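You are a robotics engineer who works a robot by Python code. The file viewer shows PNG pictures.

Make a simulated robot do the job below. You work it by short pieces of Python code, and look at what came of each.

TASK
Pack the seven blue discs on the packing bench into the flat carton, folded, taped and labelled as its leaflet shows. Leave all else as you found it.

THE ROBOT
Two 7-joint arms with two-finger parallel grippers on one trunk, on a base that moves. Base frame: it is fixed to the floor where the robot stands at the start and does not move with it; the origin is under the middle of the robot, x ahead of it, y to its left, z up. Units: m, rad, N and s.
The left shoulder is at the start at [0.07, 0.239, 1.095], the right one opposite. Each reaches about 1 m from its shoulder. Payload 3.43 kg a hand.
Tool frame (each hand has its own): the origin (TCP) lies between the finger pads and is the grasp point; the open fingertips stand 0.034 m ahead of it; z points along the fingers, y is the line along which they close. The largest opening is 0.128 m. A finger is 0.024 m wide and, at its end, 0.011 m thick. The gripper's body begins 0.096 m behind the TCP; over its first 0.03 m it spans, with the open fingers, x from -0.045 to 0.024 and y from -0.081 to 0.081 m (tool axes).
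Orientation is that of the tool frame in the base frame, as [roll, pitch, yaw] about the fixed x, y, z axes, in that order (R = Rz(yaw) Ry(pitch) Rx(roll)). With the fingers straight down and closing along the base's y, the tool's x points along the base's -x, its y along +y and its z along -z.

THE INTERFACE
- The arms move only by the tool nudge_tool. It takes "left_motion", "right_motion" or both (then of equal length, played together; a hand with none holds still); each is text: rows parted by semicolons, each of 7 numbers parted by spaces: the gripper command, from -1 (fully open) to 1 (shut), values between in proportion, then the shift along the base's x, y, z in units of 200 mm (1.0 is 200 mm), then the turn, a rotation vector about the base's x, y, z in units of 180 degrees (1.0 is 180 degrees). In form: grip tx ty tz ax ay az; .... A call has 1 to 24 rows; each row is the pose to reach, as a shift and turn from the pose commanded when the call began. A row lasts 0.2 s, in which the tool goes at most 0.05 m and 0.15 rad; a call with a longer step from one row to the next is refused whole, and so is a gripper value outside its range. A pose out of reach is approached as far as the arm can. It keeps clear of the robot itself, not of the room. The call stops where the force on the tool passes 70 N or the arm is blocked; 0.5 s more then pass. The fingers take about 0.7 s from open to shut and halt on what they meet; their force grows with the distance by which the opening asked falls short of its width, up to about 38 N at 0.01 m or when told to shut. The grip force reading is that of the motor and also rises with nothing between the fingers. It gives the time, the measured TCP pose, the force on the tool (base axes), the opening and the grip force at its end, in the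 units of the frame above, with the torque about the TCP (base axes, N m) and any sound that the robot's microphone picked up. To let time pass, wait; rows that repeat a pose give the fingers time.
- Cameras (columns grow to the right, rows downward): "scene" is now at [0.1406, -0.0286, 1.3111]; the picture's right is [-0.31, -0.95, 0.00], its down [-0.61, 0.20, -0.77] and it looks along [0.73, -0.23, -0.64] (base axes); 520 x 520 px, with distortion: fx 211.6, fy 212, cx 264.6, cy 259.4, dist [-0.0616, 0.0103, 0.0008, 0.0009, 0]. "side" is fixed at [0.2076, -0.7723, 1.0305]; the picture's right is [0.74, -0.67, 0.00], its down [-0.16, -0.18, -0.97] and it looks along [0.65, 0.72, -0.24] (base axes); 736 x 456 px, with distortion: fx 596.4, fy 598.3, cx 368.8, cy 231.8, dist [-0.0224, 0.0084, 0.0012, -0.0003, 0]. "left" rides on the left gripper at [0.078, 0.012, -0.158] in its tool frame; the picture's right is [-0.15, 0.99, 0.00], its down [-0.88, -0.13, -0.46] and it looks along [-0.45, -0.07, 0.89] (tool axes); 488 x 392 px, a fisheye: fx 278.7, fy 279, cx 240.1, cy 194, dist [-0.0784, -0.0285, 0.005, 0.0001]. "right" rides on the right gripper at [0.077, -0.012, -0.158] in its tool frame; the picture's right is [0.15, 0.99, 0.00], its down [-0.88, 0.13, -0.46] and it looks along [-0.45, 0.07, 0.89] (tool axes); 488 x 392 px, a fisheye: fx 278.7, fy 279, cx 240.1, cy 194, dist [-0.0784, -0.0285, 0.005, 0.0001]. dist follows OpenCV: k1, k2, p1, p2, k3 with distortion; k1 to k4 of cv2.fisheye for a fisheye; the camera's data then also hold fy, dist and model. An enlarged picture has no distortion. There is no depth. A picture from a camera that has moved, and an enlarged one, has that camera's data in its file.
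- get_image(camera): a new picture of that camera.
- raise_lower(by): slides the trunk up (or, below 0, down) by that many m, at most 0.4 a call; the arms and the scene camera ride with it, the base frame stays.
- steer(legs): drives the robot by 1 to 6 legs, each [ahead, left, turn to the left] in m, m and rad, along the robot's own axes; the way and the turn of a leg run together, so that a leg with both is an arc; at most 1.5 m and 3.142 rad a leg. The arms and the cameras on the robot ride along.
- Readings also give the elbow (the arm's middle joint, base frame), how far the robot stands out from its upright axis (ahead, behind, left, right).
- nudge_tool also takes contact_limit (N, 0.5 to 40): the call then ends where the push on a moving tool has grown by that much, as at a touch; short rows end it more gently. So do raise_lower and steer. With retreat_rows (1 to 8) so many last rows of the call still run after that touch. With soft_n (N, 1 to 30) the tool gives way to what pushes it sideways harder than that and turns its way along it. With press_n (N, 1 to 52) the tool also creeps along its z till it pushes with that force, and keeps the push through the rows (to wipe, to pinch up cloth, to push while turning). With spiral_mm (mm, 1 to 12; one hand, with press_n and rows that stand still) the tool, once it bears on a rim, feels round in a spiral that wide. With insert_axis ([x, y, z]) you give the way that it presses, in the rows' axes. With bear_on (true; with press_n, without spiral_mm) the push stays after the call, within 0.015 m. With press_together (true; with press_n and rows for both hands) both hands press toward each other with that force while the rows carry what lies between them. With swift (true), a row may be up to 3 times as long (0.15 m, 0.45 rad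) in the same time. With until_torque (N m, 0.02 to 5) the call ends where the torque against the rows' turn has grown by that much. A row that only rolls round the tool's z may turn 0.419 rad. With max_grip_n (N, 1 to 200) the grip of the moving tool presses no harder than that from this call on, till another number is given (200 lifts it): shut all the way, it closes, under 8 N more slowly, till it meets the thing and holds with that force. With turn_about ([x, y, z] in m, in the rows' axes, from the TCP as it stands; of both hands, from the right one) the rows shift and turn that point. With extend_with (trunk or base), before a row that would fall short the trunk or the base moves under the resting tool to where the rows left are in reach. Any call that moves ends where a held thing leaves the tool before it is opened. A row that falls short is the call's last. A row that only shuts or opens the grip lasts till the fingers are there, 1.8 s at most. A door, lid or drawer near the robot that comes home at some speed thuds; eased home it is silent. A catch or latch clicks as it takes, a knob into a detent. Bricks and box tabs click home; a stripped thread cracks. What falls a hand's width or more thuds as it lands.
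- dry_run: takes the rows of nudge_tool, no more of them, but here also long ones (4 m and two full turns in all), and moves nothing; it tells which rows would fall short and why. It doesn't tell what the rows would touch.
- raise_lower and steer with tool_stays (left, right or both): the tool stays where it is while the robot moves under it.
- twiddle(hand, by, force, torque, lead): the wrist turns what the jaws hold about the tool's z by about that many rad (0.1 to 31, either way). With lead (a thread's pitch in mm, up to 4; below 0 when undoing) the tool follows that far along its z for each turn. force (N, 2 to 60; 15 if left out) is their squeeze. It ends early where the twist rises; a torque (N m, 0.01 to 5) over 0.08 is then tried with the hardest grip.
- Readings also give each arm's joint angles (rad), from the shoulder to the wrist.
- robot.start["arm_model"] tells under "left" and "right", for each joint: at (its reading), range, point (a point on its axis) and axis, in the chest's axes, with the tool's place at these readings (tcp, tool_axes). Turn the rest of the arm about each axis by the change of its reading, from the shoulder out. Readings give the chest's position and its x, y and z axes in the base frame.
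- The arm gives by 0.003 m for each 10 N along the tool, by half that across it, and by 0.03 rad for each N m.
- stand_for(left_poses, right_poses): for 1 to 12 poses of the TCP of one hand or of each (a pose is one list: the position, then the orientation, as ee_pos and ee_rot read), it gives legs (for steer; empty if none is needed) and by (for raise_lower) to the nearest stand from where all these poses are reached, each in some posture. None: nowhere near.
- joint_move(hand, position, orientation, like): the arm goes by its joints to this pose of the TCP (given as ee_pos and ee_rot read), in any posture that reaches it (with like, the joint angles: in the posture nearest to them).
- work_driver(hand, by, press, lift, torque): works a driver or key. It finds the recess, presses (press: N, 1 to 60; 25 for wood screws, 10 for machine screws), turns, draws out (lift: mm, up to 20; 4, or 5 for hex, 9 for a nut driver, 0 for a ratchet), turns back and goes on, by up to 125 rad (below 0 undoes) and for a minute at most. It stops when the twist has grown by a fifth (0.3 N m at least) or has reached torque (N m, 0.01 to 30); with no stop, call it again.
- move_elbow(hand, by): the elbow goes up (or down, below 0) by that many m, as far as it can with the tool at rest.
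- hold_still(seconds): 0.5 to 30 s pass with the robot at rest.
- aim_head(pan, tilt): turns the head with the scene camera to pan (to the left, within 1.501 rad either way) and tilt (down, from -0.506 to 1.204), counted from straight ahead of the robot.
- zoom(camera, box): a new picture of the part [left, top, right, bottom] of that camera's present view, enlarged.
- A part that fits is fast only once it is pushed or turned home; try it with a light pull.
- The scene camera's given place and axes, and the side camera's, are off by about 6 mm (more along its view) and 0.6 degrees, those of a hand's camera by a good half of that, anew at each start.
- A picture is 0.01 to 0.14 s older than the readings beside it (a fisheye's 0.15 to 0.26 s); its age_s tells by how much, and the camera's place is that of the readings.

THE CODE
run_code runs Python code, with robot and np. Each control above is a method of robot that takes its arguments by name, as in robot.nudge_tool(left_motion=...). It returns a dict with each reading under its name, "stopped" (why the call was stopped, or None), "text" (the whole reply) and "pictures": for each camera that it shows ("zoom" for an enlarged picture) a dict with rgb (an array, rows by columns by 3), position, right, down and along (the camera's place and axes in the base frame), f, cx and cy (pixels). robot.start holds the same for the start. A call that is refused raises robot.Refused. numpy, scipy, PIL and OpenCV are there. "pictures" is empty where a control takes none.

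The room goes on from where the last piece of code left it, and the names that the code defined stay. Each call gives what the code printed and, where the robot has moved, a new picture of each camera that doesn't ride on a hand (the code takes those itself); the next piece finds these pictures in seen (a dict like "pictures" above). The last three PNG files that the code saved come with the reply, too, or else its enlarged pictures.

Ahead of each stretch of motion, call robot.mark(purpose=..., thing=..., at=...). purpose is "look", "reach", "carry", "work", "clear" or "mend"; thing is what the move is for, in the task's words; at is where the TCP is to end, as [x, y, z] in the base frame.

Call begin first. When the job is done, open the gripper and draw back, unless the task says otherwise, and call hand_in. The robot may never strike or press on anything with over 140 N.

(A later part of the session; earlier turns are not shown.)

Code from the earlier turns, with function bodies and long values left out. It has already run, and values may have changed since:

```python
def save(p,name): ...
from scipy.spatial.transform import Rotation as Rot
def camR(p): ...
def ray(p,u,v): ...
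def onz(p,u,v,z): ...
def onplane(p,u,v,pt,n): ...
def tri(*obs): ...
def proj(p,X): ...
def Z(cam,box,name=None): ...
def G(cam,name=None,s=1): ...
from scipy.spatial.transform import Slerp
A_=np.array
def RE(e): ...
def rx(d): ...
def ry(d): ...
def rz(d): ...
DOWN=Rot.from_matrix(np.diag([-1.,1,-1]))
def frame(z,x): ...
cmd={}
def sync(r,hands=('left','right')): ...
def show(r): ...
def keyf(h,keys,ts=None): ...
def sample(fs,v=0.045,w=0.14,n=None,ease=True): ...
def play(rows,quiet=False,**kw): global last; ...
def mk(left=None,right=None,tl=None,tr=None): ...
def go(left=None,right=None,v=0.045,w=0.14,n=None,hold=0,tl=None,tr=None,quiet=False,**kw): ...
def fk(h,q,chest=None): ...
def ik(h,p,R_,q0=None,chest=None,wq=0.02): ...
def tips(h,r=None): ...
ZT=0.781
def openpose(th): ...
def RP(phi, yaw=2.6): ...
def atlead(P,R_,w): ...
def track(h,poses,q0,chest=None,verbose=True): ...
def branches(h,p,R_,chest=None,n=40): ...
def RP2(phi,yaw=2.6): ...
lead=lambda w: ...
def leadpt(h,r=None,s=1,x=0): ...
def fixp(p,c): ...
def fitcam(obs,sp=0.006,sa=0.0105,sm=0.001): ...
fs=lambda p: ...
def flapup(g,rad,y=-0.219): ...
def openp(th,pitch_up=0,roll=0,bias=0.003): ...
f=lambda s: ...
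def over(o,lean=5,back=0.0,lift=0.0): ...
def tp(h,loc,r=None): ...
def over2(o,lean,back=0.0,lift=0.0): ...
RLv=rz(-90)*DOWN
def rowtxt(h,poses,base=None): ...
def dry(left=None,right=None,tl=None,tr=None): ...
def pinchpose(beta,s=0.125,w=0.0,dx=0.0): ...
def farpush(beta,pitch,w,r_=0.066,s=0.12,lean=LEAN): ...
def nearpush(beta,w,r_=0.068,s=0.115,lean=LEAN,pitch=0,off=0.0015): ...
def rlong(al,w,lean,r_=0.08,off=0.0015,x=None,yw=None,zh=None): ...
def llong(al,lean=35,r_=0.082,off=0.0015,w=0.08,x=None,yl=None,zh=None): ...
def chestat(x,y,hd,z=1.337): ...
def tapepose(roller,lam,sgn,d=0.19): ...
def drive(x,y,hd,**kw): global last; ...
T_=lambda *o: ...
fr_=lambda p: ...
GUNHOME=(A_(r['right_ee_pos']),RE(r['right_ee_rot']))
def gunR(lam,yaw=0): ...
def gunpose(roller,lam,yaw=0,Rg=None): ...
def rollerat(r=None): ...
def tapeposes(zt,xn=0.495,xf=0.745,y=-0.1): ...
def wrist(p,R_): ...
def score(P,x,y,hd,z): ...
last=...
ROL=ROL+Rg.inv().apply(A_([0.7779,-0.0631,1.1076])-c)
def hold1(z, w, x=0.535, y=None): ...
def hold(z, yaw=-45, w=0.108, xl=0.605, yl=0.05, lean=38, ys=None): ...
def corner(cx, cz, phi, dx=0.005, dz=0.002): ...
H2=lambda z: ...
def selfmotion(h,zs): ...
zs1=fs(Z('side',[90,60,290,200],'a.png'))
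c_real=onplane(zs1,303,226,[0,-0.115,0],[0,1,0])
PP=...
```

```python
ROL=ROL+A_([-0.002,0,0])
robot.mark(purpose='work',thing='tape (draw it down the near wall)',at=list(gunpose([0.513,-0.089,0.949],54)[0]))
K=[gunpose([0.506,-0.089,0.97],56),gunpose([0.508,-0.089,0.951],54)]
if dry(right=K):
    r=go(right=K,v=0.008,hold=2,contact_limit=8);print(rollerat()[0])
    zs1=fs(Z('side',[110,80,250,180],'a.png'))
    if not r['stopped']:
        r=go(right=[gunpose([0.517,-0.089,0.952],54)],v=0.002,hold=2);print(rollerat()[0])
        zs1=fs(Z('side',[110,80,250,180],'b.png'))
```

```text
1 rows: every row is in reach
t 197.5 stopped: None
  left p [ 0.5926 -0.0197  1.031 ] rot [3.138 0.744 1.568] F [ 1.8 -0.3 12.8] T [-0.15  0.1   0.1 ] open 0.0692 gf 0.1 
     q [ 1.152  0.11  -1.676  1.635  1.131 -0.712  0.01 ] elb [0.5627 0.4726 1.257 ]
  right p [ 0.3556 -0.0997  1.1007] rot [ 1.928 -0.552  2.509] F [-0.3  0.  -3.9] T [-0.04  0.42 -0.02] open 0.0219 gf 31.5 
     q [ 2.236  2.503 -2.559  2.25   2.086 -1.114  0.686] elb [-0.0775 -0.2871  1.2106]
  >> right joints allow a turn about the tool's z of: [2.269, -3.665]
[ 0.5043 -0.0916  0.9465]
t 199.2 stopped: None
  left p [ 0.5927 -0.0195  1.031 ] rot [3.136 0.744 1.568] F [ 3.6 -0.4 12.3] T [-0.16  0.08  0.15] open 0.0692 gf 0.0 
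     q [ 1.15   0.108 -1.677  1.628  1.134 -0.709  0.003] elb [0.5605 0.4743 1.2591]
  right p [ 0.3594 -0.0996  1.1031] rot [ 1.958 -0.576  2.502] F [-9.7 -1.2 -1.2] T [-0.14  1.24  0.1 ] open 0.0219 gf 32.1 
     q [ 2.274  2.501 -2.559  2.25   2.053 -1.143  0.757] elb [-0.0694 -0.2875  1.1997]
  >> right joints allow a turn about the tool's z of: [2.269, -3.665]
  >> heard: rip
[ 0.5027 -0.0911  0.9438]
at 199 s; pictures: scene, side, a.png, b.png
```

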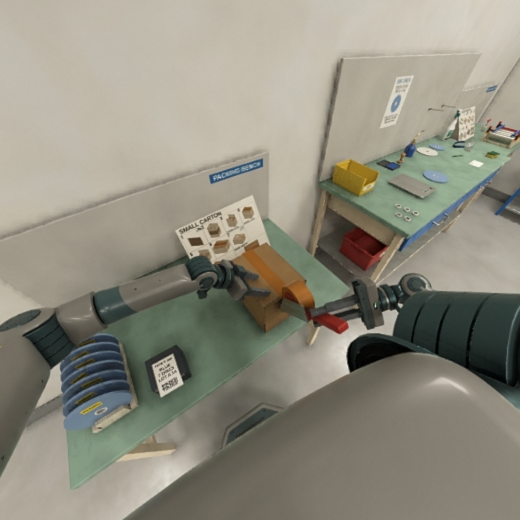

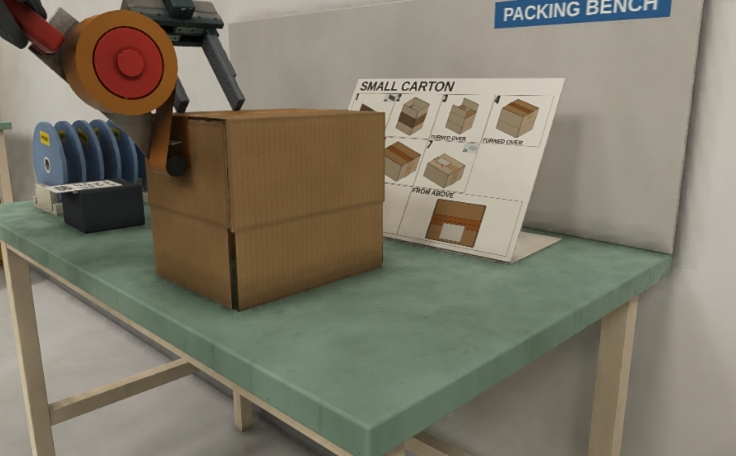

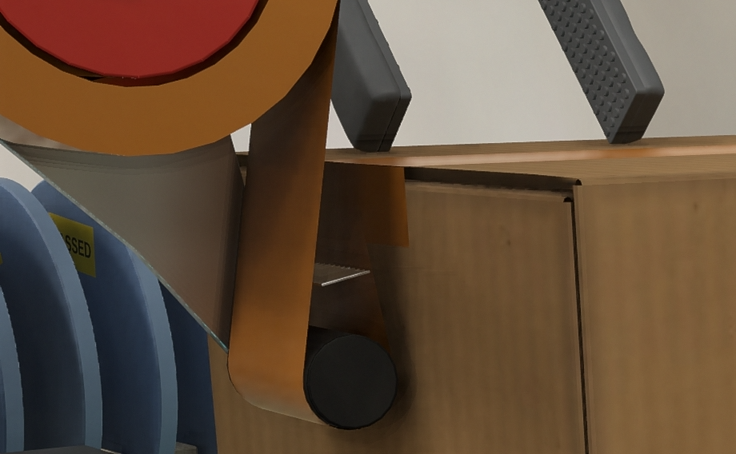

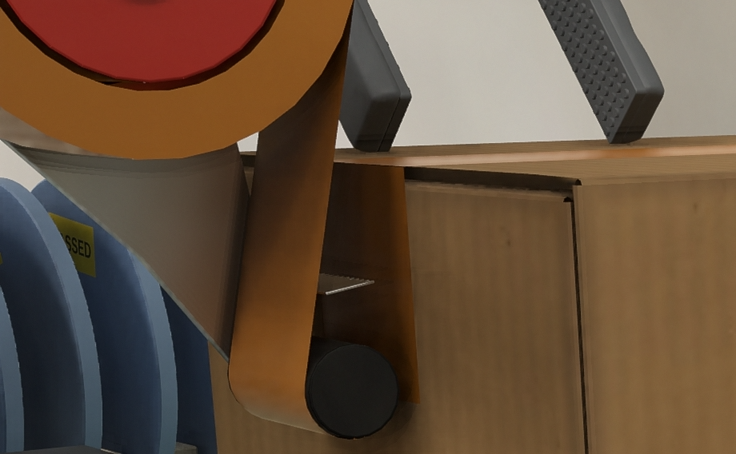

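```python
XW=0.5215
def cutpose(lam,z=0.948,press=0.003,xw=None,y=-0.089):
    ext=max(0.012,0.0265*np.cos(np.radians(22+lam)))
    return gunpose([(XW if xw is None else xw)-ext+press,y,z],lam)
K=[cutpose(l) for l in(48,41,35,28)]
robot.mark(purpose='work',thing='tape (cut it on the blade)',at=list(K[-1][0]))
if dry(right=K):
    r=go(right=K,v=0.02,w=0.06,hold=2);print(rollerat()[0])
    zs1=fs(Z('side',[110,80,250,180],'a.png'));Z('scene',[245,265,325,345],'b.png')
```

```text
5 rows: every row is in reach
t 201.5 stopped: None
  left p [ 0.5927 -0.0196  1.031 ] rot [3.138 0.744 1.568] F [ 4.  -0.5 12.7] T [-0.22  0.15  0.11] open 0.0692 gf 0.1 
     q [ 1.152  0.11  -1.676  1.634  1.133 -0.712  0.009] elb [0.5609 0.4748 1.2595]
  right p [ 0.4334 -0.1001  1.1499] rot [ 2.382 -0.895  2.208] F [-6.6 -0.9 -0.9] T [-0.09  1.2   0.12] open 0.0219 gf 31.4 
     q [ 2.779  2.499 -2.56   2.253  1.883 -1.573  1.634] elb [ 0.074  -0.2872  1.1148]
  >> right joints allow a turn about the tool's z of: [1.396, -4.538]
  >> heard: snap
[ 0.4944 -0.0921  0.9445]
at 202 s; pictures: scene, side, a.png, b.png
```

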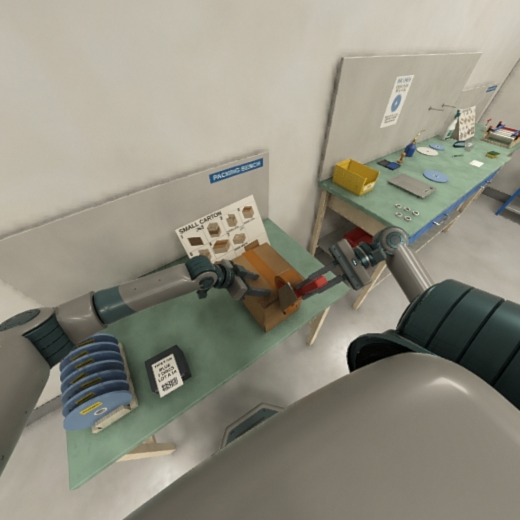

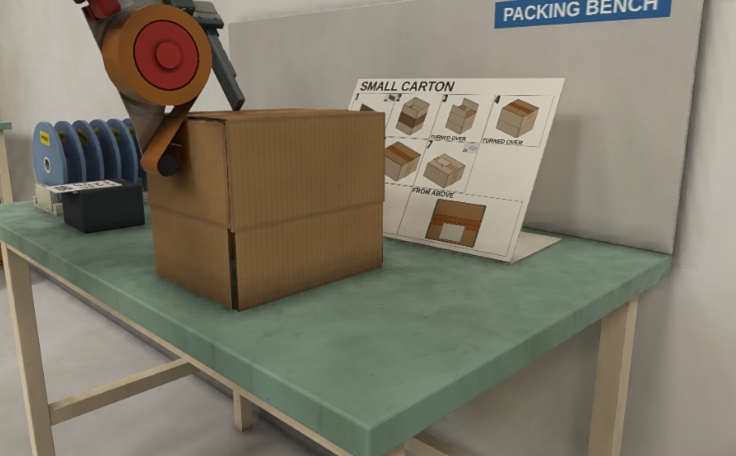

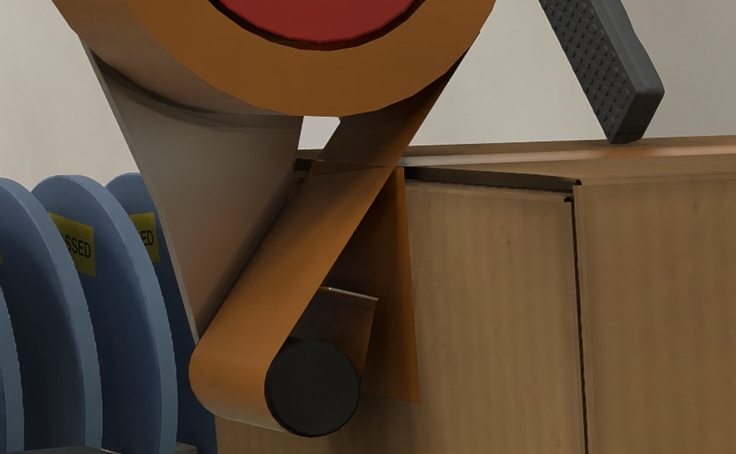

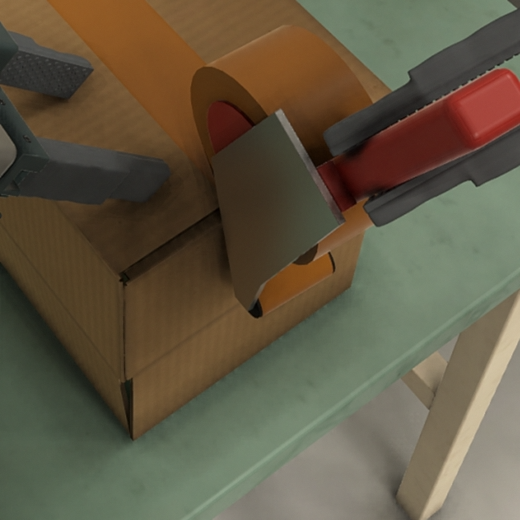

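```python
PARK=A_([0.715,0.295,GUNHOME[0][2]])
Rpark=GUNHOME[1]
Rmid=Slerp([0,1],Rot.concatenate([gunpose([0,0,0],10)[1],Rpark]))(0.5)
KR=[gunpose([0.478,-0.089,0.955],30),gunpose([0.48,-0.09,1.04],28),gunpose([0.60,-0.07,1.09],15),([0.68,0.08,1.22],Rmid,0.0),(PARK+[0,-0.01,0.24],Rpark,0.0),(PARK+[0,0,0.215],Rpark,0.0)]
RLw=rx(-60)*RLv
KL=[(cmd['left'][0]+[0,0.012,0.02],None,0.07),([0.55,0.15,1.12],rx(-50)*RLv,0.09),([0.47,0.40,1.25],RLw,0.128),([0.45,0.50,1.28],RLw,0.128),(None,None,None)]
TL=[0.08,0.25,0.5,0.65,1]
dry(left=KL,right=KR,tl=TL)
rows=sample(mk(KL,KR,TL));_=track('right',[x[:2] for x in rows['right'][::3]],last['right_joint angles'])
```

```text
23 rows: every row is in reach
    [ 2.73  2.54 -2.51  2.28  1.89 -1.58  1.57] err 0.000 elb [ 0.05 -0.28  1.11]
    [ 2.8   2.35 -2.41  2.38  2.07 -1.52  1.85] err 0.000 elb [ 0.09 -0.34  1.16]
    [ 2.54  1.68 -2.57  2.2   2.4  -0.94  1.62] err 0.000 elb [ 0.17 -0.45  1.4 ]
    [ 2.32  1.33 -2.47  2.03  2.64 -0.82  1.51] err 0.000 elb [ 0.27 -0.43  1.5 ]
    [ 2.33  0.93 -2.57  2.01  2.49 -0.62  1.77] err 0.000 elb [ 0.38 -0.35  1.6 ]
    [ 2.24  0.41 -2.57  1.93  2.21 -0.55  2.29] err 0.000 elb [ 0.49 -0.17  1.67]
    [ 2.1  -0.1  -2.57  1.64  2.17 -0.75  2.58] err 0.000 elb [0.54 0.04 1.63]
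    [ 1.69 -0.4  -2.46  1.05  1.95 -1.32  2.64] err 0.001 elb [0.55 0.17 1.46]
at 202 s; pictures: scene, side
```

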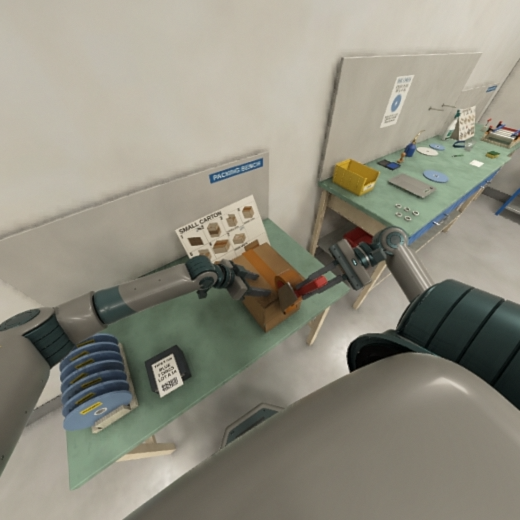

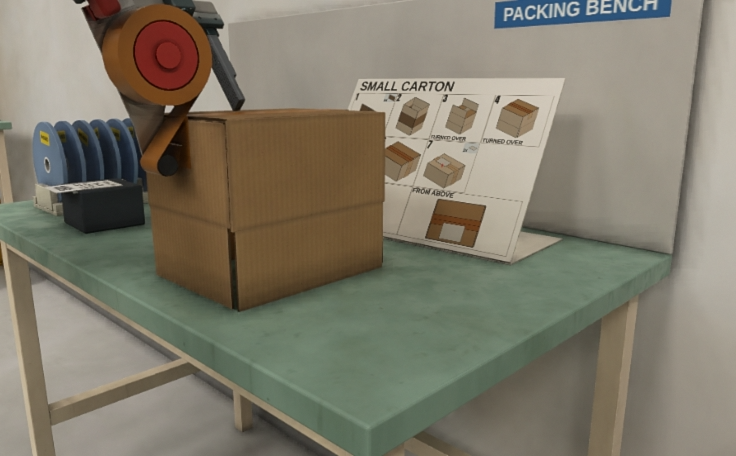

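```python
robot.mark(purpose='carry',thing='tape gun (park it beside the carton)',at=list(PARK))
r=go(left=KL,right=KR,tl=TL,v=0.04,w=0.13);print(rollerat()[0])
zs1=fs(Z('side',[120,80,420,320],'a.png'));zc1=Z('scene',[225,235,325,340],'b.png');G('right','c.png',1.5)
```

```text
t 209.9 stopped: None
  left p [0.4506 0.5003 1.2757] rot [3.135 1.047 1.561] F [ 0.3  0.7 -0.1] T [ 0.02 -0.01  0.  ] open 0.128 gf 0.0 
     q [ 1.244  1.658 -1.4    2.346  2.48  -0.906 -1.309] elb [0.1717 0.8916 1.4454]
  right p [0.7148 0.2934 1.0312] rot [3.139 0.521 1.759] F [ 0.2  0.  -3.5] T [0.33 0.15 0.  ] open 0.0218 gf 32.0 
     q [ 1.497 -0.283 -2.119  1.037  1.553 -1.55   2.723] elb [0.5727 0.128  1.3924]
  >> left joints allow a turn about the tool's z of: [1.745, -4.363]
  >> right joints allow a turn about the tool's z of: [0.175, -5.585]
[0.7219 0.0793 1.0219]
at 210 s; pictures: scene, side, a.png, b.png, c.png
```

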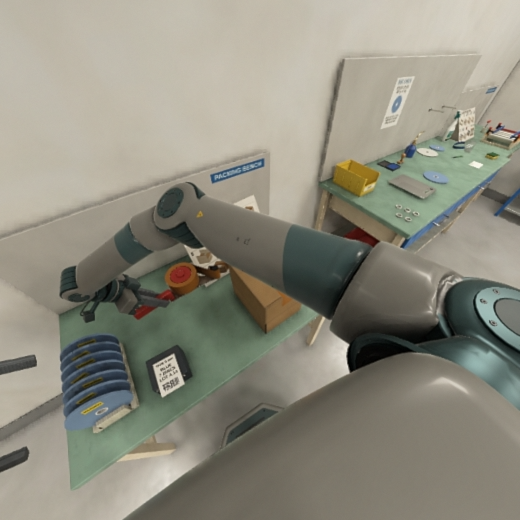

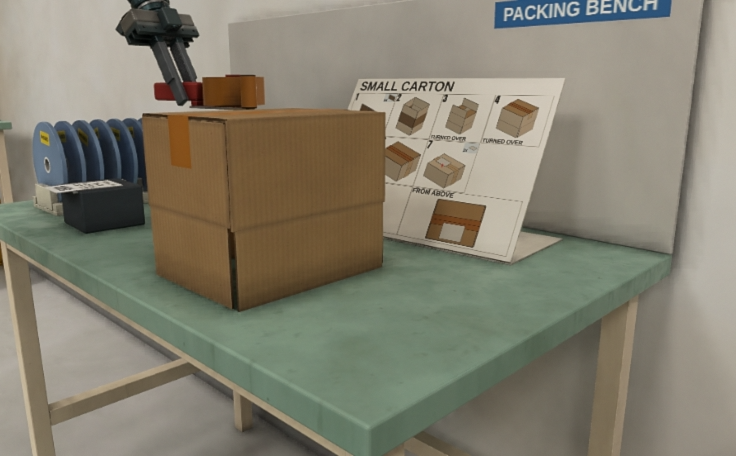

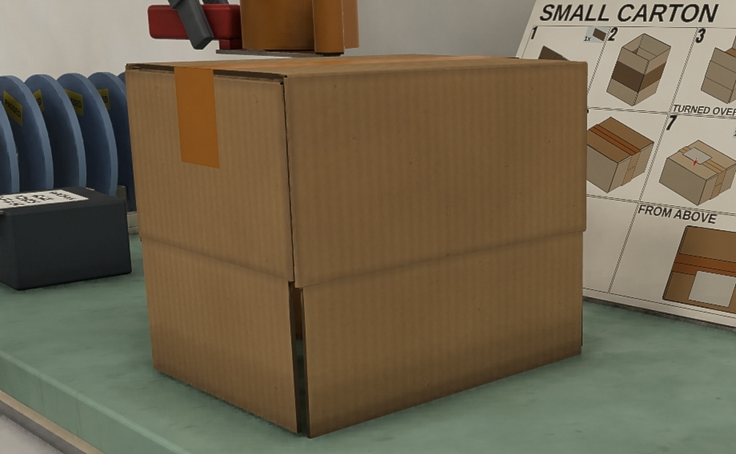

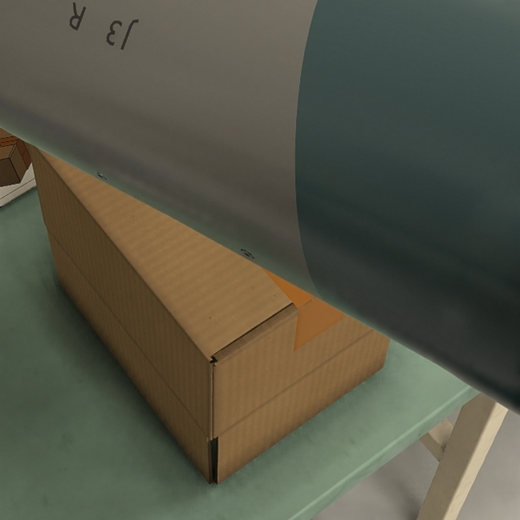

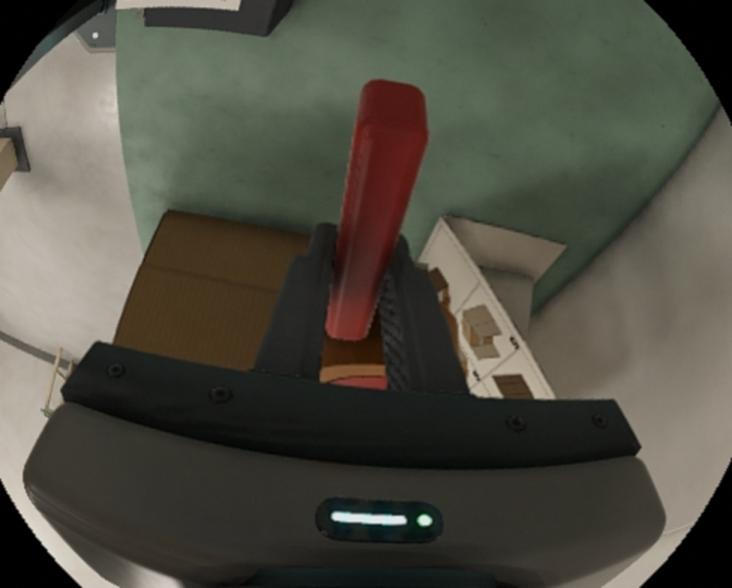

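```python
PARK=A_([0.732,0.295,GUNHOME[0][2]])
robot.mark(purpose='carry',thing='tape gun (park it beside the carton)',at=list(PARK))
go(right=[(PARK+[0,0,0.213],Rpark,0.0)],quiet=True)
r=robot.raise_lower(by=-0.2);last=r;sync(r);cmd['right'][2]=0
r=go(right=[(PARK+[0,0,-0.003],Rpark,0.0)],v=0.004,contact_limit=3.5,hold=2)
G('right','a.png',1.5)
```

```text
t 215.2 stopped: stopped in row 6 (right hand): the force on the tool changed by as much as was asked; the commanded pose now lies on the row's line, as far along as the tool got
  left p [0.4499 0.5005 1.0771] rot [3.135 1.047 1.561] F [-0.5 -0.4  0. ] T [-0.01  0.02  0.02] open 0.128 gf 0.0 
     q [ 1.258  1.658 -1.419  2.344  2.478 -0.906 -1.312] elb [0.1693 0.8898 1.2453]
  right p [0.7324 0.2943 0.8179] rot [3.14  0.524 1.779] F [ 0.9 -0.7 -1.8] T [ 0.24  0.19 -0.01] open 0.0218 gf 32.3 
     q [ 1.424 -0.295 -2.068  0.92   1.463 -1.574  2.634] elb [0.5649 0.1312 1.1656]
  >> right joints allow a turn about the tool's z of: [0.349, -5.585]
  >> stopped in row 6 (right hand): the force on the tool changed by as much as was asked; the commanded pose now lies on the row's line, as far along as the tool got
at 215 s; pictures: scene, side, a.png
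```

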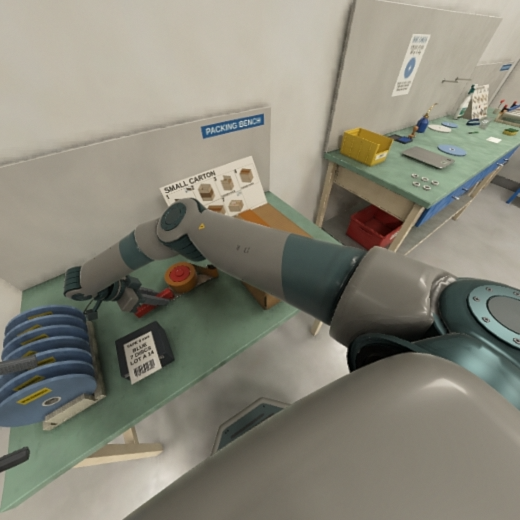

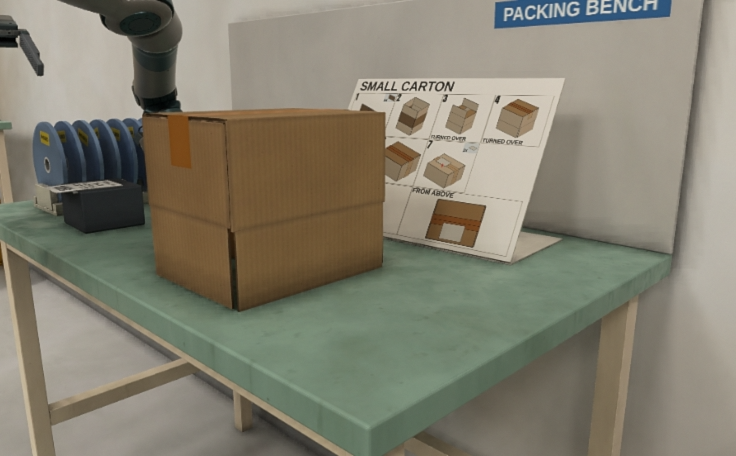

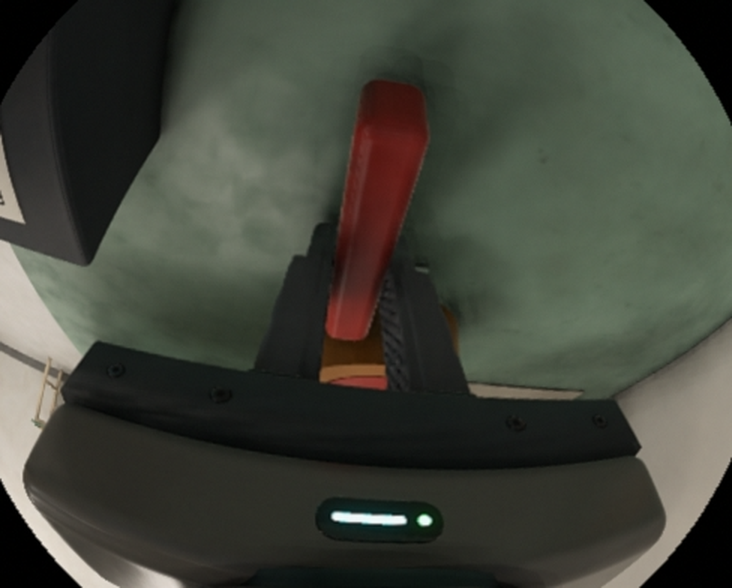

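```python
PARKED=(A_(last['right_ee_pos']),RE(last['right_ee_rot']))
nl,e=tri((zs1,126,65),(zc1,214,360));nr=onz(zs1,285,78,nl[2]);print(nl,e,'nr',onplane(zs1,285,78,[0,-0.19,0],[0,1,0]),'fr',onplane(zs1,587,62,[0,-0.19,0],[0,1,0]))
for n,uv in dict(nl=(154,371),nr=(306,437),fr=(582,352)).items(): print(n,onz(zs1,*uv,ZT))
print('fl',onz(zc1,33,146,0.996),onz(zc1,214,484,ZT),onz(zc1,388,362,ZT))
def turnpose(c,roll,half,yaw=0,w=0.11):
    Q=rz(yaw)*ry(roll)
    Rl=Q*frame([0,-1,0],[0,0,-1]);Rr=Q*frame([0,1,0],[0,0,-1]);u=rz(yaw).apply([0,1,0])
    return (A_(c)+u*(half+0.034),Rl,w),(A_(c)-u*(half+0.034),Rr,w)
seq=[([0.648,-0.09,0.911],0),([0.63,-0.12,0.985],45),([0.62,-0.14,0.985],90),([0.61,-0.15,0.985],135),([0.60,-0.16,0.87],180)]
for (x,y,z) in((0.03,-0.12,1.237),(0.08,-0.1,1.237)):
    print(x,y,z)
    _=track('left',[turnpose(c,a,0.097)[0][:2] for c,a in seq],[0.9,0.6,-1.0,1.3,2.2,-1.3,-1.0],chestat(x,y,0,z))
    _=track('right',[turnpose(c,a,0.097)[1][:2] for c,a in seq],[0.9,0.6,-1.0,1.3,2.2,-1.3,-1.0],chestat(x,y,0,z))
```

```text
[ 0.5145 -0.0044  0.9957] [0.0007, 0.0007] nr [ 0.5297 -0.19    0.9944] fr [ 0.765  -0.19    0.9982]
nl [ 0.514  -0.0094  0.781 ]
nr [ 0.5293 -0.195   0.781 ]
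fr [ 0.7775 -0.1756  0.781 ]
fl [0.7533 0.0183 0.996 ] [ 0.5139 -0.006   0.781 ] [ 0.5263 -0.2014  0.781 ]
0.03 -0.12 1.237
    [ 0.58  0.62 -0.64  1.27  2.39 -1.27 -1.63] err 0.000 elb [0.32 0.35 0.95]
    [ 0.69  0.76 -0.84  1.53  2.54 -1.03 -0.77] err 0.000 elb [0.33 0.4  1.  ]
    [ 0.8   0.8  -1.06  1.58  2.69 -0.91 -0.1 ] err 0.000 elb [0.34 0.41 1.03]
    [ 0.91  0.84 -1.26  1.62  2.86 -0.83  0.55] err 0.000 elb [0.35 0.42 1.06]
    [ 0.76  0.73 -1.27  1.41  2.86 -0.93  1.14] err 0.000 elb [0.34 0.38 1.  ]
    [ 0.58  0.55 -0.67  1.32  2.34 -1.17 -1.59] err 0.000 elb [ 0.33 -0.57  0.94]
    [ 0.69  0.75 -0.83  1.53  2.53 -1.04 -0.77] err 0.000 elb [ 0.33 -0.63  1.  ]
    [ 0.77  0.85 -1.01  1.54  2.71 -1.   -0.11] err 0.000 elb [ 0.32 -0.66  1.03]
    [ 0.86  0.92 -1.18  1.57  2.86 -0.97  0.55] err 0.000 elb [ 0.32 -0.68  1.06]
    [ 0.73  0.82 -1.2   1.34  2.86 -1.1   1.13] err 0.000 elb [ 0.32 -0.65  1.01]
0.08 -0.1 1.237
    [ 0.47  0.67 -0.62  1.48  2.37 -1.16 -1.59] err 0.000 elb [0.33 0.39 0.94]
    [ 0.61  0.81 -0.84  1.72  2.51 -0.91 -0.75] err 0.000 elb [0.35 0.43 0.99]
    [ 0.73  0.86 -1.06  1.77  2.67 -0.78 -0.09] err 0.000 elb [0.36 0.44 1.02]
    [ 0.87  0.89 -1.28  1.8   2.86 -0.7   0.53] err 0.000 elb [0.38 0.45 1.06]
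    [ 0.71  0.78 -1.29  1.59  2.86 -0.8   1.11] err 0.000 elb [0.37 0.42 1.  ]
    [ 0.47  0.64 -0.63  1.5   2.35 -1.13 -1.57] err 0.000 elb [ 0.33 -0.58  0.93]
    [ 0.58  0.86 -0.79  1.68  2.56 -1.   -0.78] err 0.000 elb [ 0.33 -0.65  1.  ]
    [ 0.67  0.96 -0.96  1.69  2.73 -0.97 -0.14] err 0.000 elb [ 0.33 -0.67  1.04]
    [ 0.76  1.02 -1.13  1.71  2.86 -0.94  0.53] err 0.000 elb [ 0.33 -0.69  1.07]
    [ 0.63  0.92 -1.16  1.48  2.86 -1.07  1.1 ] err 0.000 elb [ 0.33 -0.66  1.02]
at 215 s; pictures: none, as the robot has not moved
```

```python
robot.mark(purpose='clear',thing='tape gun',at=[0.66,0.16,1.10])
p0=cmd['right'][0].copy()
KR=[(p0,Rpark,0.05),(p0+[-0.005,0.02,0.06],Rpark,0.055),([0.70,0.26,1.02],rz(-65)*ry(-15)*DOWN,0.08),([0.66,0.16,1.10],rz(-25)*DOWN,0.11)]
TR=[0.12,0.3,0.7,1]
if dry(right=KR,tr=TR):
    go(right=KR[:1],n=2,hold=1,quiet=True)
    r=go(right=KR[1:],quiet=True)
    robot.mark(purpose='reach',thing='carton (turn it over)',at=[0.64,-0.09,1.10])
    r=drive(0.08,-0.03,0);show(r)
    r=robot.aim_head(pan=-0.1,tilt=0.75);last=r
    zs1=fs(Z('side',[120,80,420,320],'a.png'))
```

```text
13 rows: every row is in reach
base [0.0817, -0.0351, -0.002]
t 222.4 stopped: None
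  left p [0.4281 0.248  1.0781] rot [3.135 1.047 1.565] F [ 0.  -0.3  0.2] T [ 0.02 -0.01  0.02] open 0.128 gf 0.0 
     q [ 1.265  1.66  -1.428  2.34   2.48  -0.908 -1.319] elb [0.1467 0.6368 1.2471]
  right p [ 0.6393 -0.0908  1.1001] rot [-3.139  0.001  2.711] F [ 0.4 -0.3 -0.8] T [ 0.01 -0.02  0.  ] open 0.1103 gf 0.0 
     q [ 1.794  0.424 -1.6    1.82   1.78  -1.583  1.826] elb [ 0.5441 -0.4187  1.3265]
at 224 s; pictures: scene, side, a.png
```

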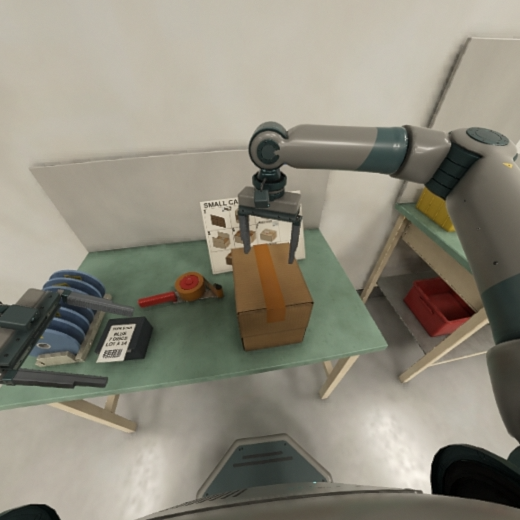

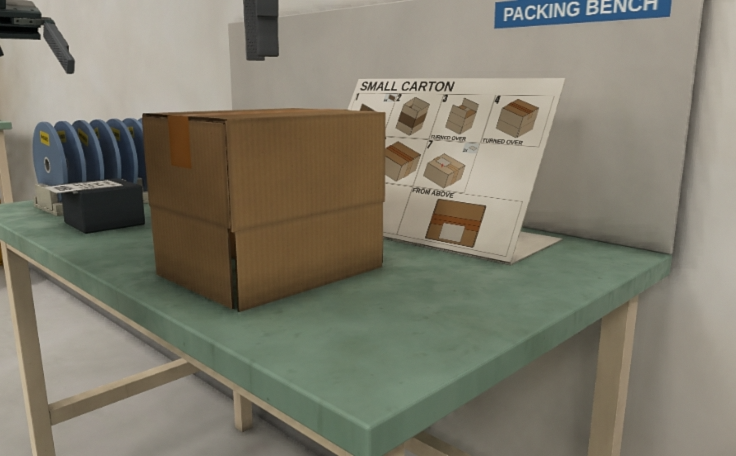

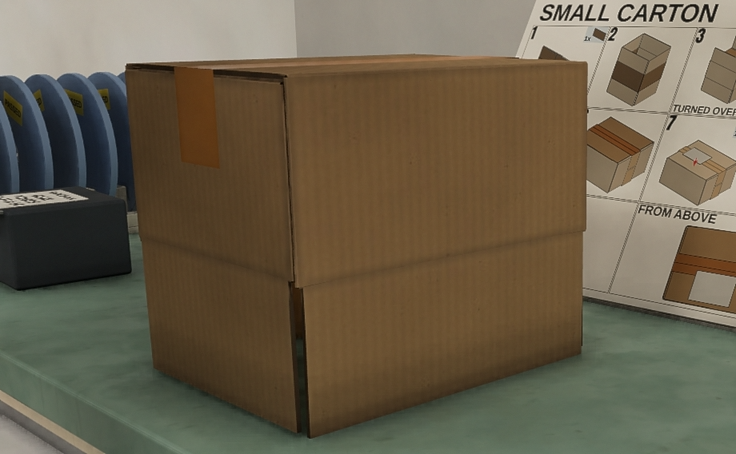

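```python
zc1=Z('scene',[215,230,335,350],'a.png');Rh=fr_(G('right','b.png',1.5))
```

```text
at 224 s; pictures: a.png, b.png
```

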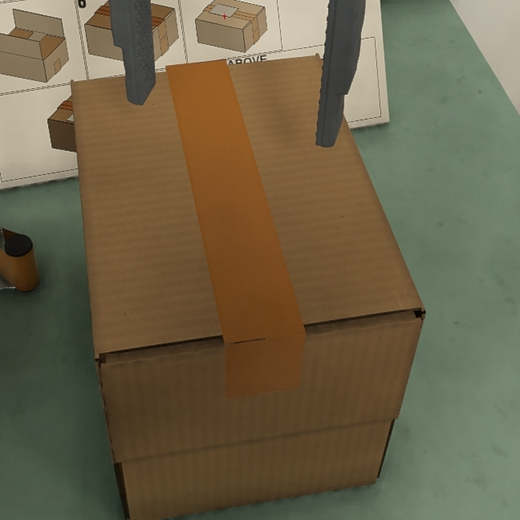

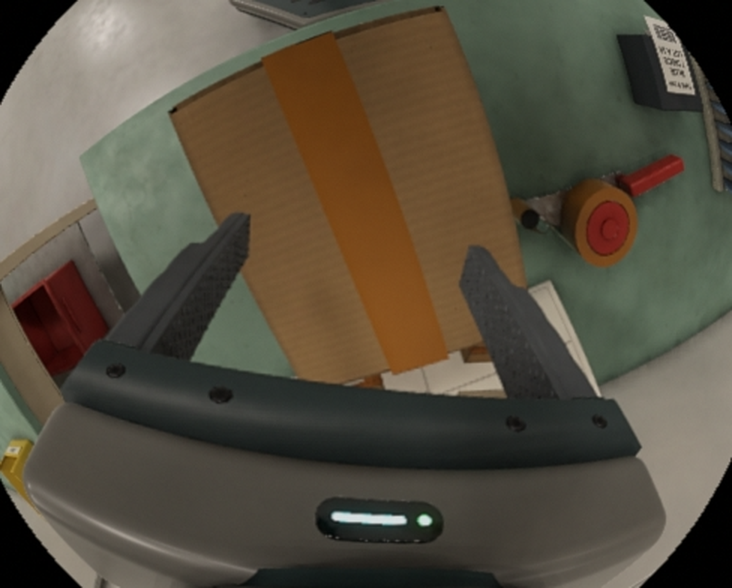

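```python
P={n:onz(zc1,*uv,0.996) for n,uv in dict(nl=(96,360),nr=(425,313),fl=(71,83),fr=(320,55)).items()};print(P)
Q={n:onz(Rh,uv[0]/1.5,uv[1]/1.5,0.996) for n,uv in dict(nl=(444,7),nr=(169,110)).items()};print(Q)
cc=sum(P.values())/4;dl=(P['fl']+P['fr']-P['nl']-P['nr']);ds=(P['nl']+P['fl']-P['nr']-P['fr'])
yawc=np.degrees(np.arctan2(dl[1],dl[0]));print(cc,yawc,np.degrees(np.arctan2(-ds[0],ds[1])),np.linalg.norm(dl)/2,np.linalg.norm(ds)/2)
def turnpose(c,roll,half,yaw=0,w=0.11,T0=15):
    Q=rz(yaw)*ry(roll);u=rz(yaw).apply([0,1,0]);gam=T0*np.cos(np.radians(roll))
    out=[]
    for sg in(1,-1):
        R_=Q*rx(sg*gam)*frame([0,-sg,0],[0,0,-1])
        tipc=A_(c)+sg*u*(half+0.011*abs(np.sin(np.radians(gam))))
        out.append((tipc-R_.apply([0,0,0.034]),R_,w))
    return out
c0=A_([cc[0],cc[1],0.913]);c1=A_([0.615,-0.13,0.870])
pl,pr=turnpose(c0,0,0.097+0.012,yawc);print(pl[0],pl[1].apply([0,0,1]),pr[0],pr[1].apply([0,0,1]))
def rollf(s,half=0.094):
    k=np.clip((s-0.12)/0.76,0,1);k=k*k*(3-2*k)*0.3+0.7*k
    z=np.interp(s,[0,0.16,0.3,0.7,0.82,1],[0.913,0.965,0.985,0.985,0.955,0.876])
    c=c0+(c1-c0)*k;c[2]=z
    return turnpose(c,180*k,half,yawc*(1-k))
KL=[([0.56,0.14,1.0],pl[1],0.11),pl]
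KR=[([0.65,-0.19,1.10],rz(30)*DOWN,0.11),([0.655,-0.27,1.04],rx(40)*rz(80)*DOWN,0.11),(pr[0]+[0,-0.015,0.03],pr[1],0.11),pr]
dry(left=KL,right=KR)
dry(left=KL+[rollf(s)[0] for s in np.linspace(0,1,12)],right=KR+[rollf(s)[1] for s in np.linspace(0,1,12)],tl=np.r_[0.2,0.4,np.linspace(0.41,1,12)],tr=np.r_[0.12,0.25,0.36,0.4,np.linspace(0.41,1,12)])
```

```text
{'nl': array([0.5159, 0.0001, 0.996 ]), 'nr': array([ 0.5294, -0.1981,  0.996 ]), 'fl': array([0.7661, 0.0188, 0.996 ]), 'fr': array([ 0.7819, -0.1805,  0.996 ])}
{'nl': array([ 0.518 , -0.0007,  0.996 ]), 'nr': array([ 0.5293, -0.1913,  0.996 ])}
[ 0.6483 -0.0899  0.996 ] 4.130419084652677 4.213637922099949 0.2520280090809397 0.1992765325820538
[0.6379 0.0544 0.9218] [ 0.0696 -0.9634 -0.2588] [ 0.6587 -0.2342  0.9218] [-0.0696  0.9634 -0.2588]
22 rows: every row is in reach
46 rows: every row is in reach
at 224 s; pictures: scene, side
```

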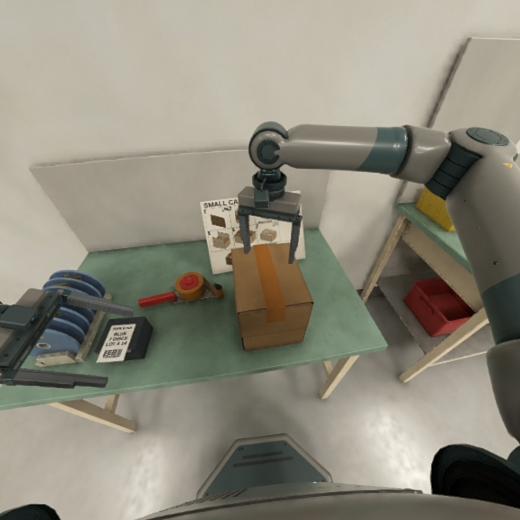

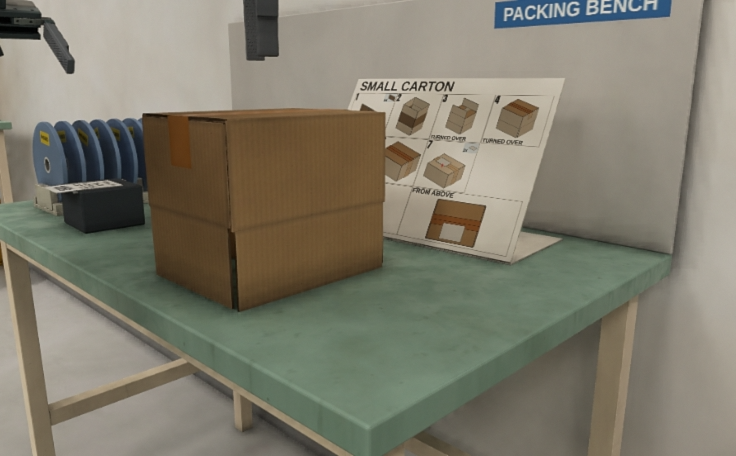

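```python
for s in np.linspace(0,1,21):
    l,r_=rollf(s);c=(l[0]+l[1].apply([0,0,0.034])+r_[0]+r_[1].apply([0,0,0.034]))/2
    k=np.clip((s-0.12)/0.76,0,1);k=k*k*(3-2*k)*0.3+0.7*k;ro=np.radians(180*k)
    print('%.3f'%(c[2]-max(0.132*np.cos(ro),-0.086*np.cos(ro))-0.127*np.sin(ro)-ZT),end=' ')
robot.mark(purpose='reach',thing='carton (turn it over)',at=list(pr[0]))
r=go(left=KL,right=KR)
l,r_=turnpose(c0,0,0.0945,yawc)
r=go(left=[l],right=[r_],v=0.004,hold=3)
zc1=Z('scene',[185,230,365,360],'a.png')
```

```text
0.000 0.016 0.033 0.038 0.029 0.023 0.022 0.022 0.031 0.050 0.077 0.060 0.052 0.051 0.058 0.059 0.063 0.064 0.053 0.031 0.009 t 229.6 stopped: None
  left p [0.6377 0.0534 0.9212] rot [-3.138  1.305  1.646] F [ 0.1 -0.6  0.8] T [ 0.01 -0.02  0.  ] open 0.1102 gf 0.0 
     q [ 0.908  0.881 -1.33   1.778  2.482 -0.599 -1.518] elb [0.39   0.5169 1.0604]
  right p [ 0.6571 -0.2352  0.9215] rot [ 3.134  1.309 -1.501] F [-0.7  0.1 -0.1] T [ 0.01  0.   -0.01] open 0.1103 gf 0.1 
     q [ 0.831  0.92  -1.107  1.489  2.524 -1.114 -1.651] elb [ 0.3699 -0.5956  1.0613]
  >> left joints allow a turn about the tool's z of: [1.745, -4.712]
  >> right joints allow a turn about the tool's z of: [4.887, -1.571]
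t 231.3 stopped: None
  left p [0.6403 0.0437 0.9212] rot [-3.133  1.306  1.65 ] F [-0.9  9.4  0.5] T [-0.02  0.05 -0.03] open 0.1101 gf 0.0 
     q [ 0.916  0.864 -1.335  1.778  2.464 -0.581 -1.496] elb [0.3945 0.511  1.0578]
  right p [ 0.6577 -0.225   0.9219] rot [ 3.136  1.307 -1.506] F [ 0.4 -8.7  0. ] T [-0.01  0.01  0.02] open 0.1103 gf 0.1 
     q [ 0.831  0.909 -1.105  1.508  2.51  -1.087 -1.63 ] elb [ 0.3698 -0.5947  1.0529]
  >> left joints allow a turn about the tool's z of: [1.745, -4.712]
  >> right joints allow a turn about the tool's z of: [4.887, -1.571]
at 231 s; pictures: scene, side, a.png
```

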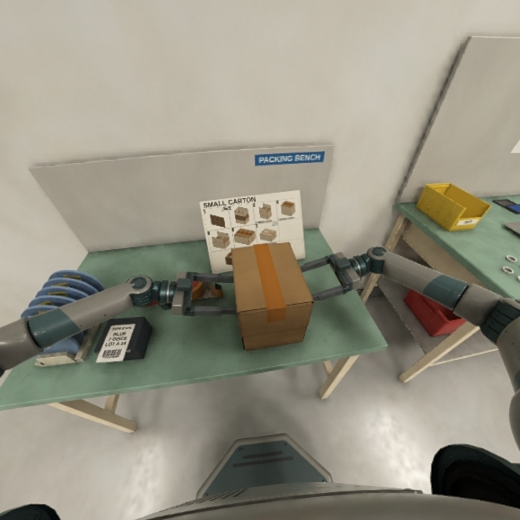

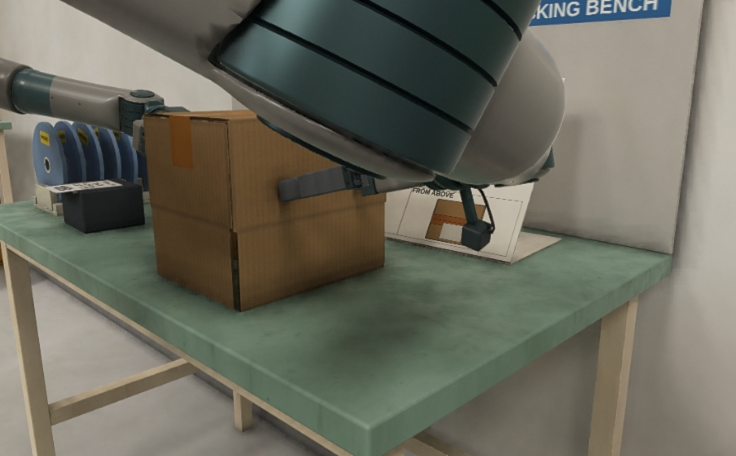

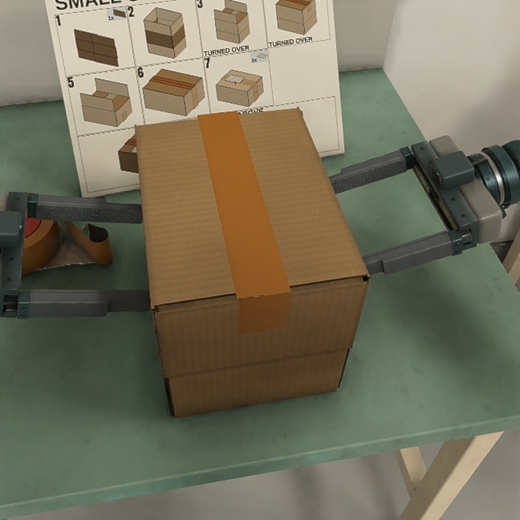

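```python
robot.mark(purpose='carry',thing='carton (turn it over)',at=list(rollf(1)[1][0]))
r=go(left=lambda s:rollf(s,0.0935)[0],right=lambda s:rollf(s,0.0935)[1],v=0.02,w=0.12,hold=1)
zc1=Z('scene',[185,220,365,360],'a.png');Z('side',[120,80,480,360],'b.png')
```

```text
t 239.3 stopped: None
  left p [0.6156 0.0029 0.8821] rot [-3.14  -1.309 -1.578] F [-1.  11.8 -0.6] T [-0.05  0.   -0.28] open 0.1102 gf 0.0 
     q [ 0.871  0.775 -1.37   1.733  2.45  -0.593  1.573] elb [0.4055 0.484  1.033 ]
  right p [ 0.6157 -0.2655  0.8856] rot [-3.135 -1.31   1.555] F [  1.6 -11.8  -0.6] T [ 0.04  0.02 -0.11] open 0.1103 gf 0.1 
     q [ 0.642  1.012 -1.016  1.583  2.529 -1.026  1.422] elb [ 0.312  -0.6203  1.0461]
  >> left joints allow a turn about the tool's z of: [4.887, -1.745]
  >> right joints allow a turn about the tool's z of: [1.745, -4.712]
at 239 s; pictures: scene, side, a.png, b.png
```

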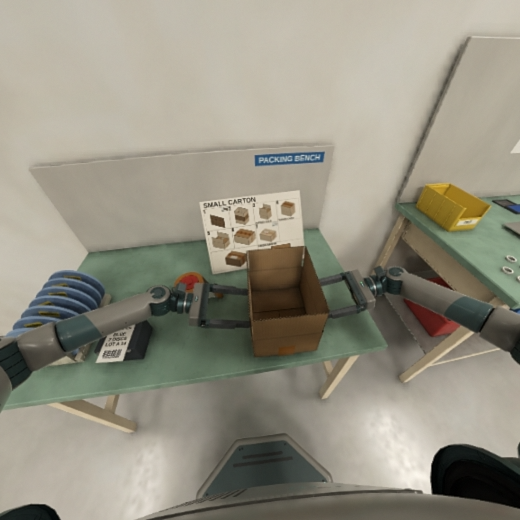

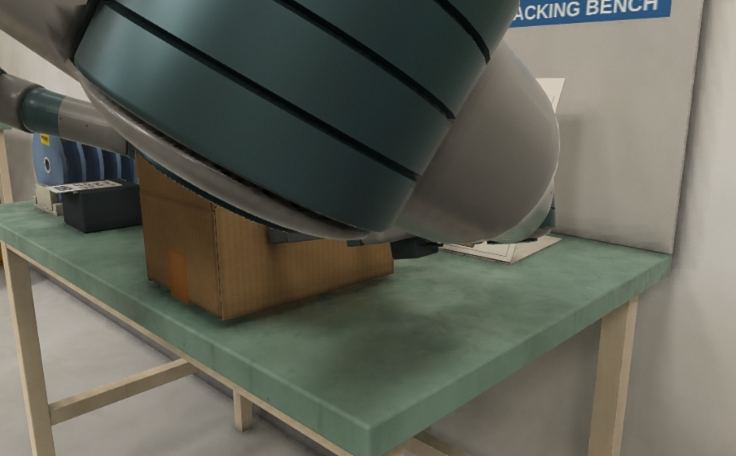

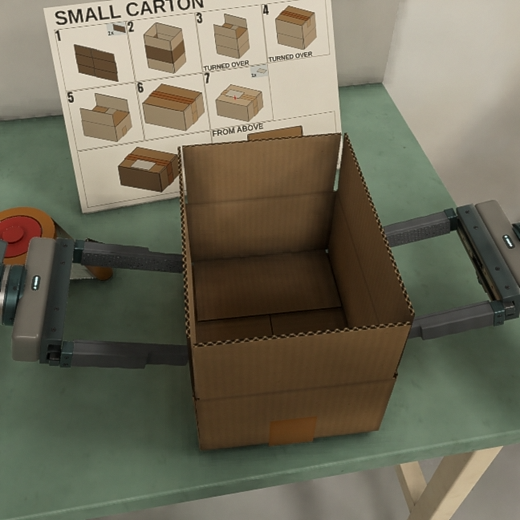

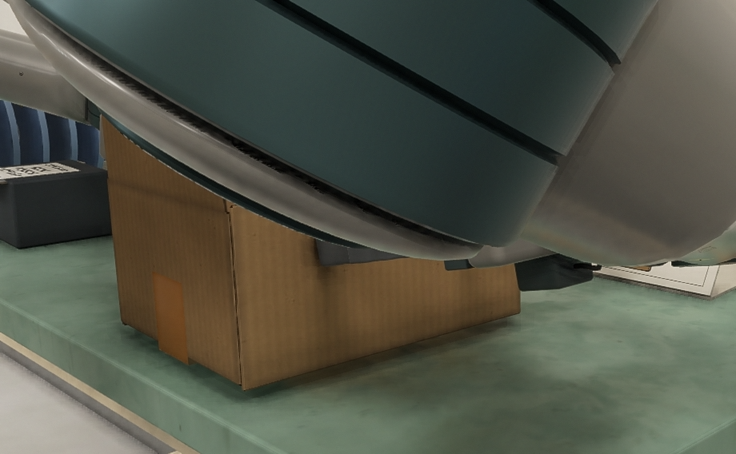

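```python
import inspect
print(cmd)
G('scene','s.png',2); G('side','sd.png',1.5)
```

```text
{'left': [array([ 0.615 , -0.0008,  0.8848]), Rotation.from_matrix(array([[-0.    , -1.    ,  0.    ],
                            [-0.2588, -0.    , -0.9659],
                            [ 0.9659, -0.    , -0.2588]])), 0.11], 'right': [array([ 0.615 , -0.2592,  0.8848]), Rotation.from_matrix(array([[-0.    ,  1.    ,  0.    ],
                            [ 0.2588, -0.    ,  0.9659],
                            [ 0.9659,  0.    , -0.2588]])), 0.11]}
at 239 s; pictures: s.png, sd.png
```

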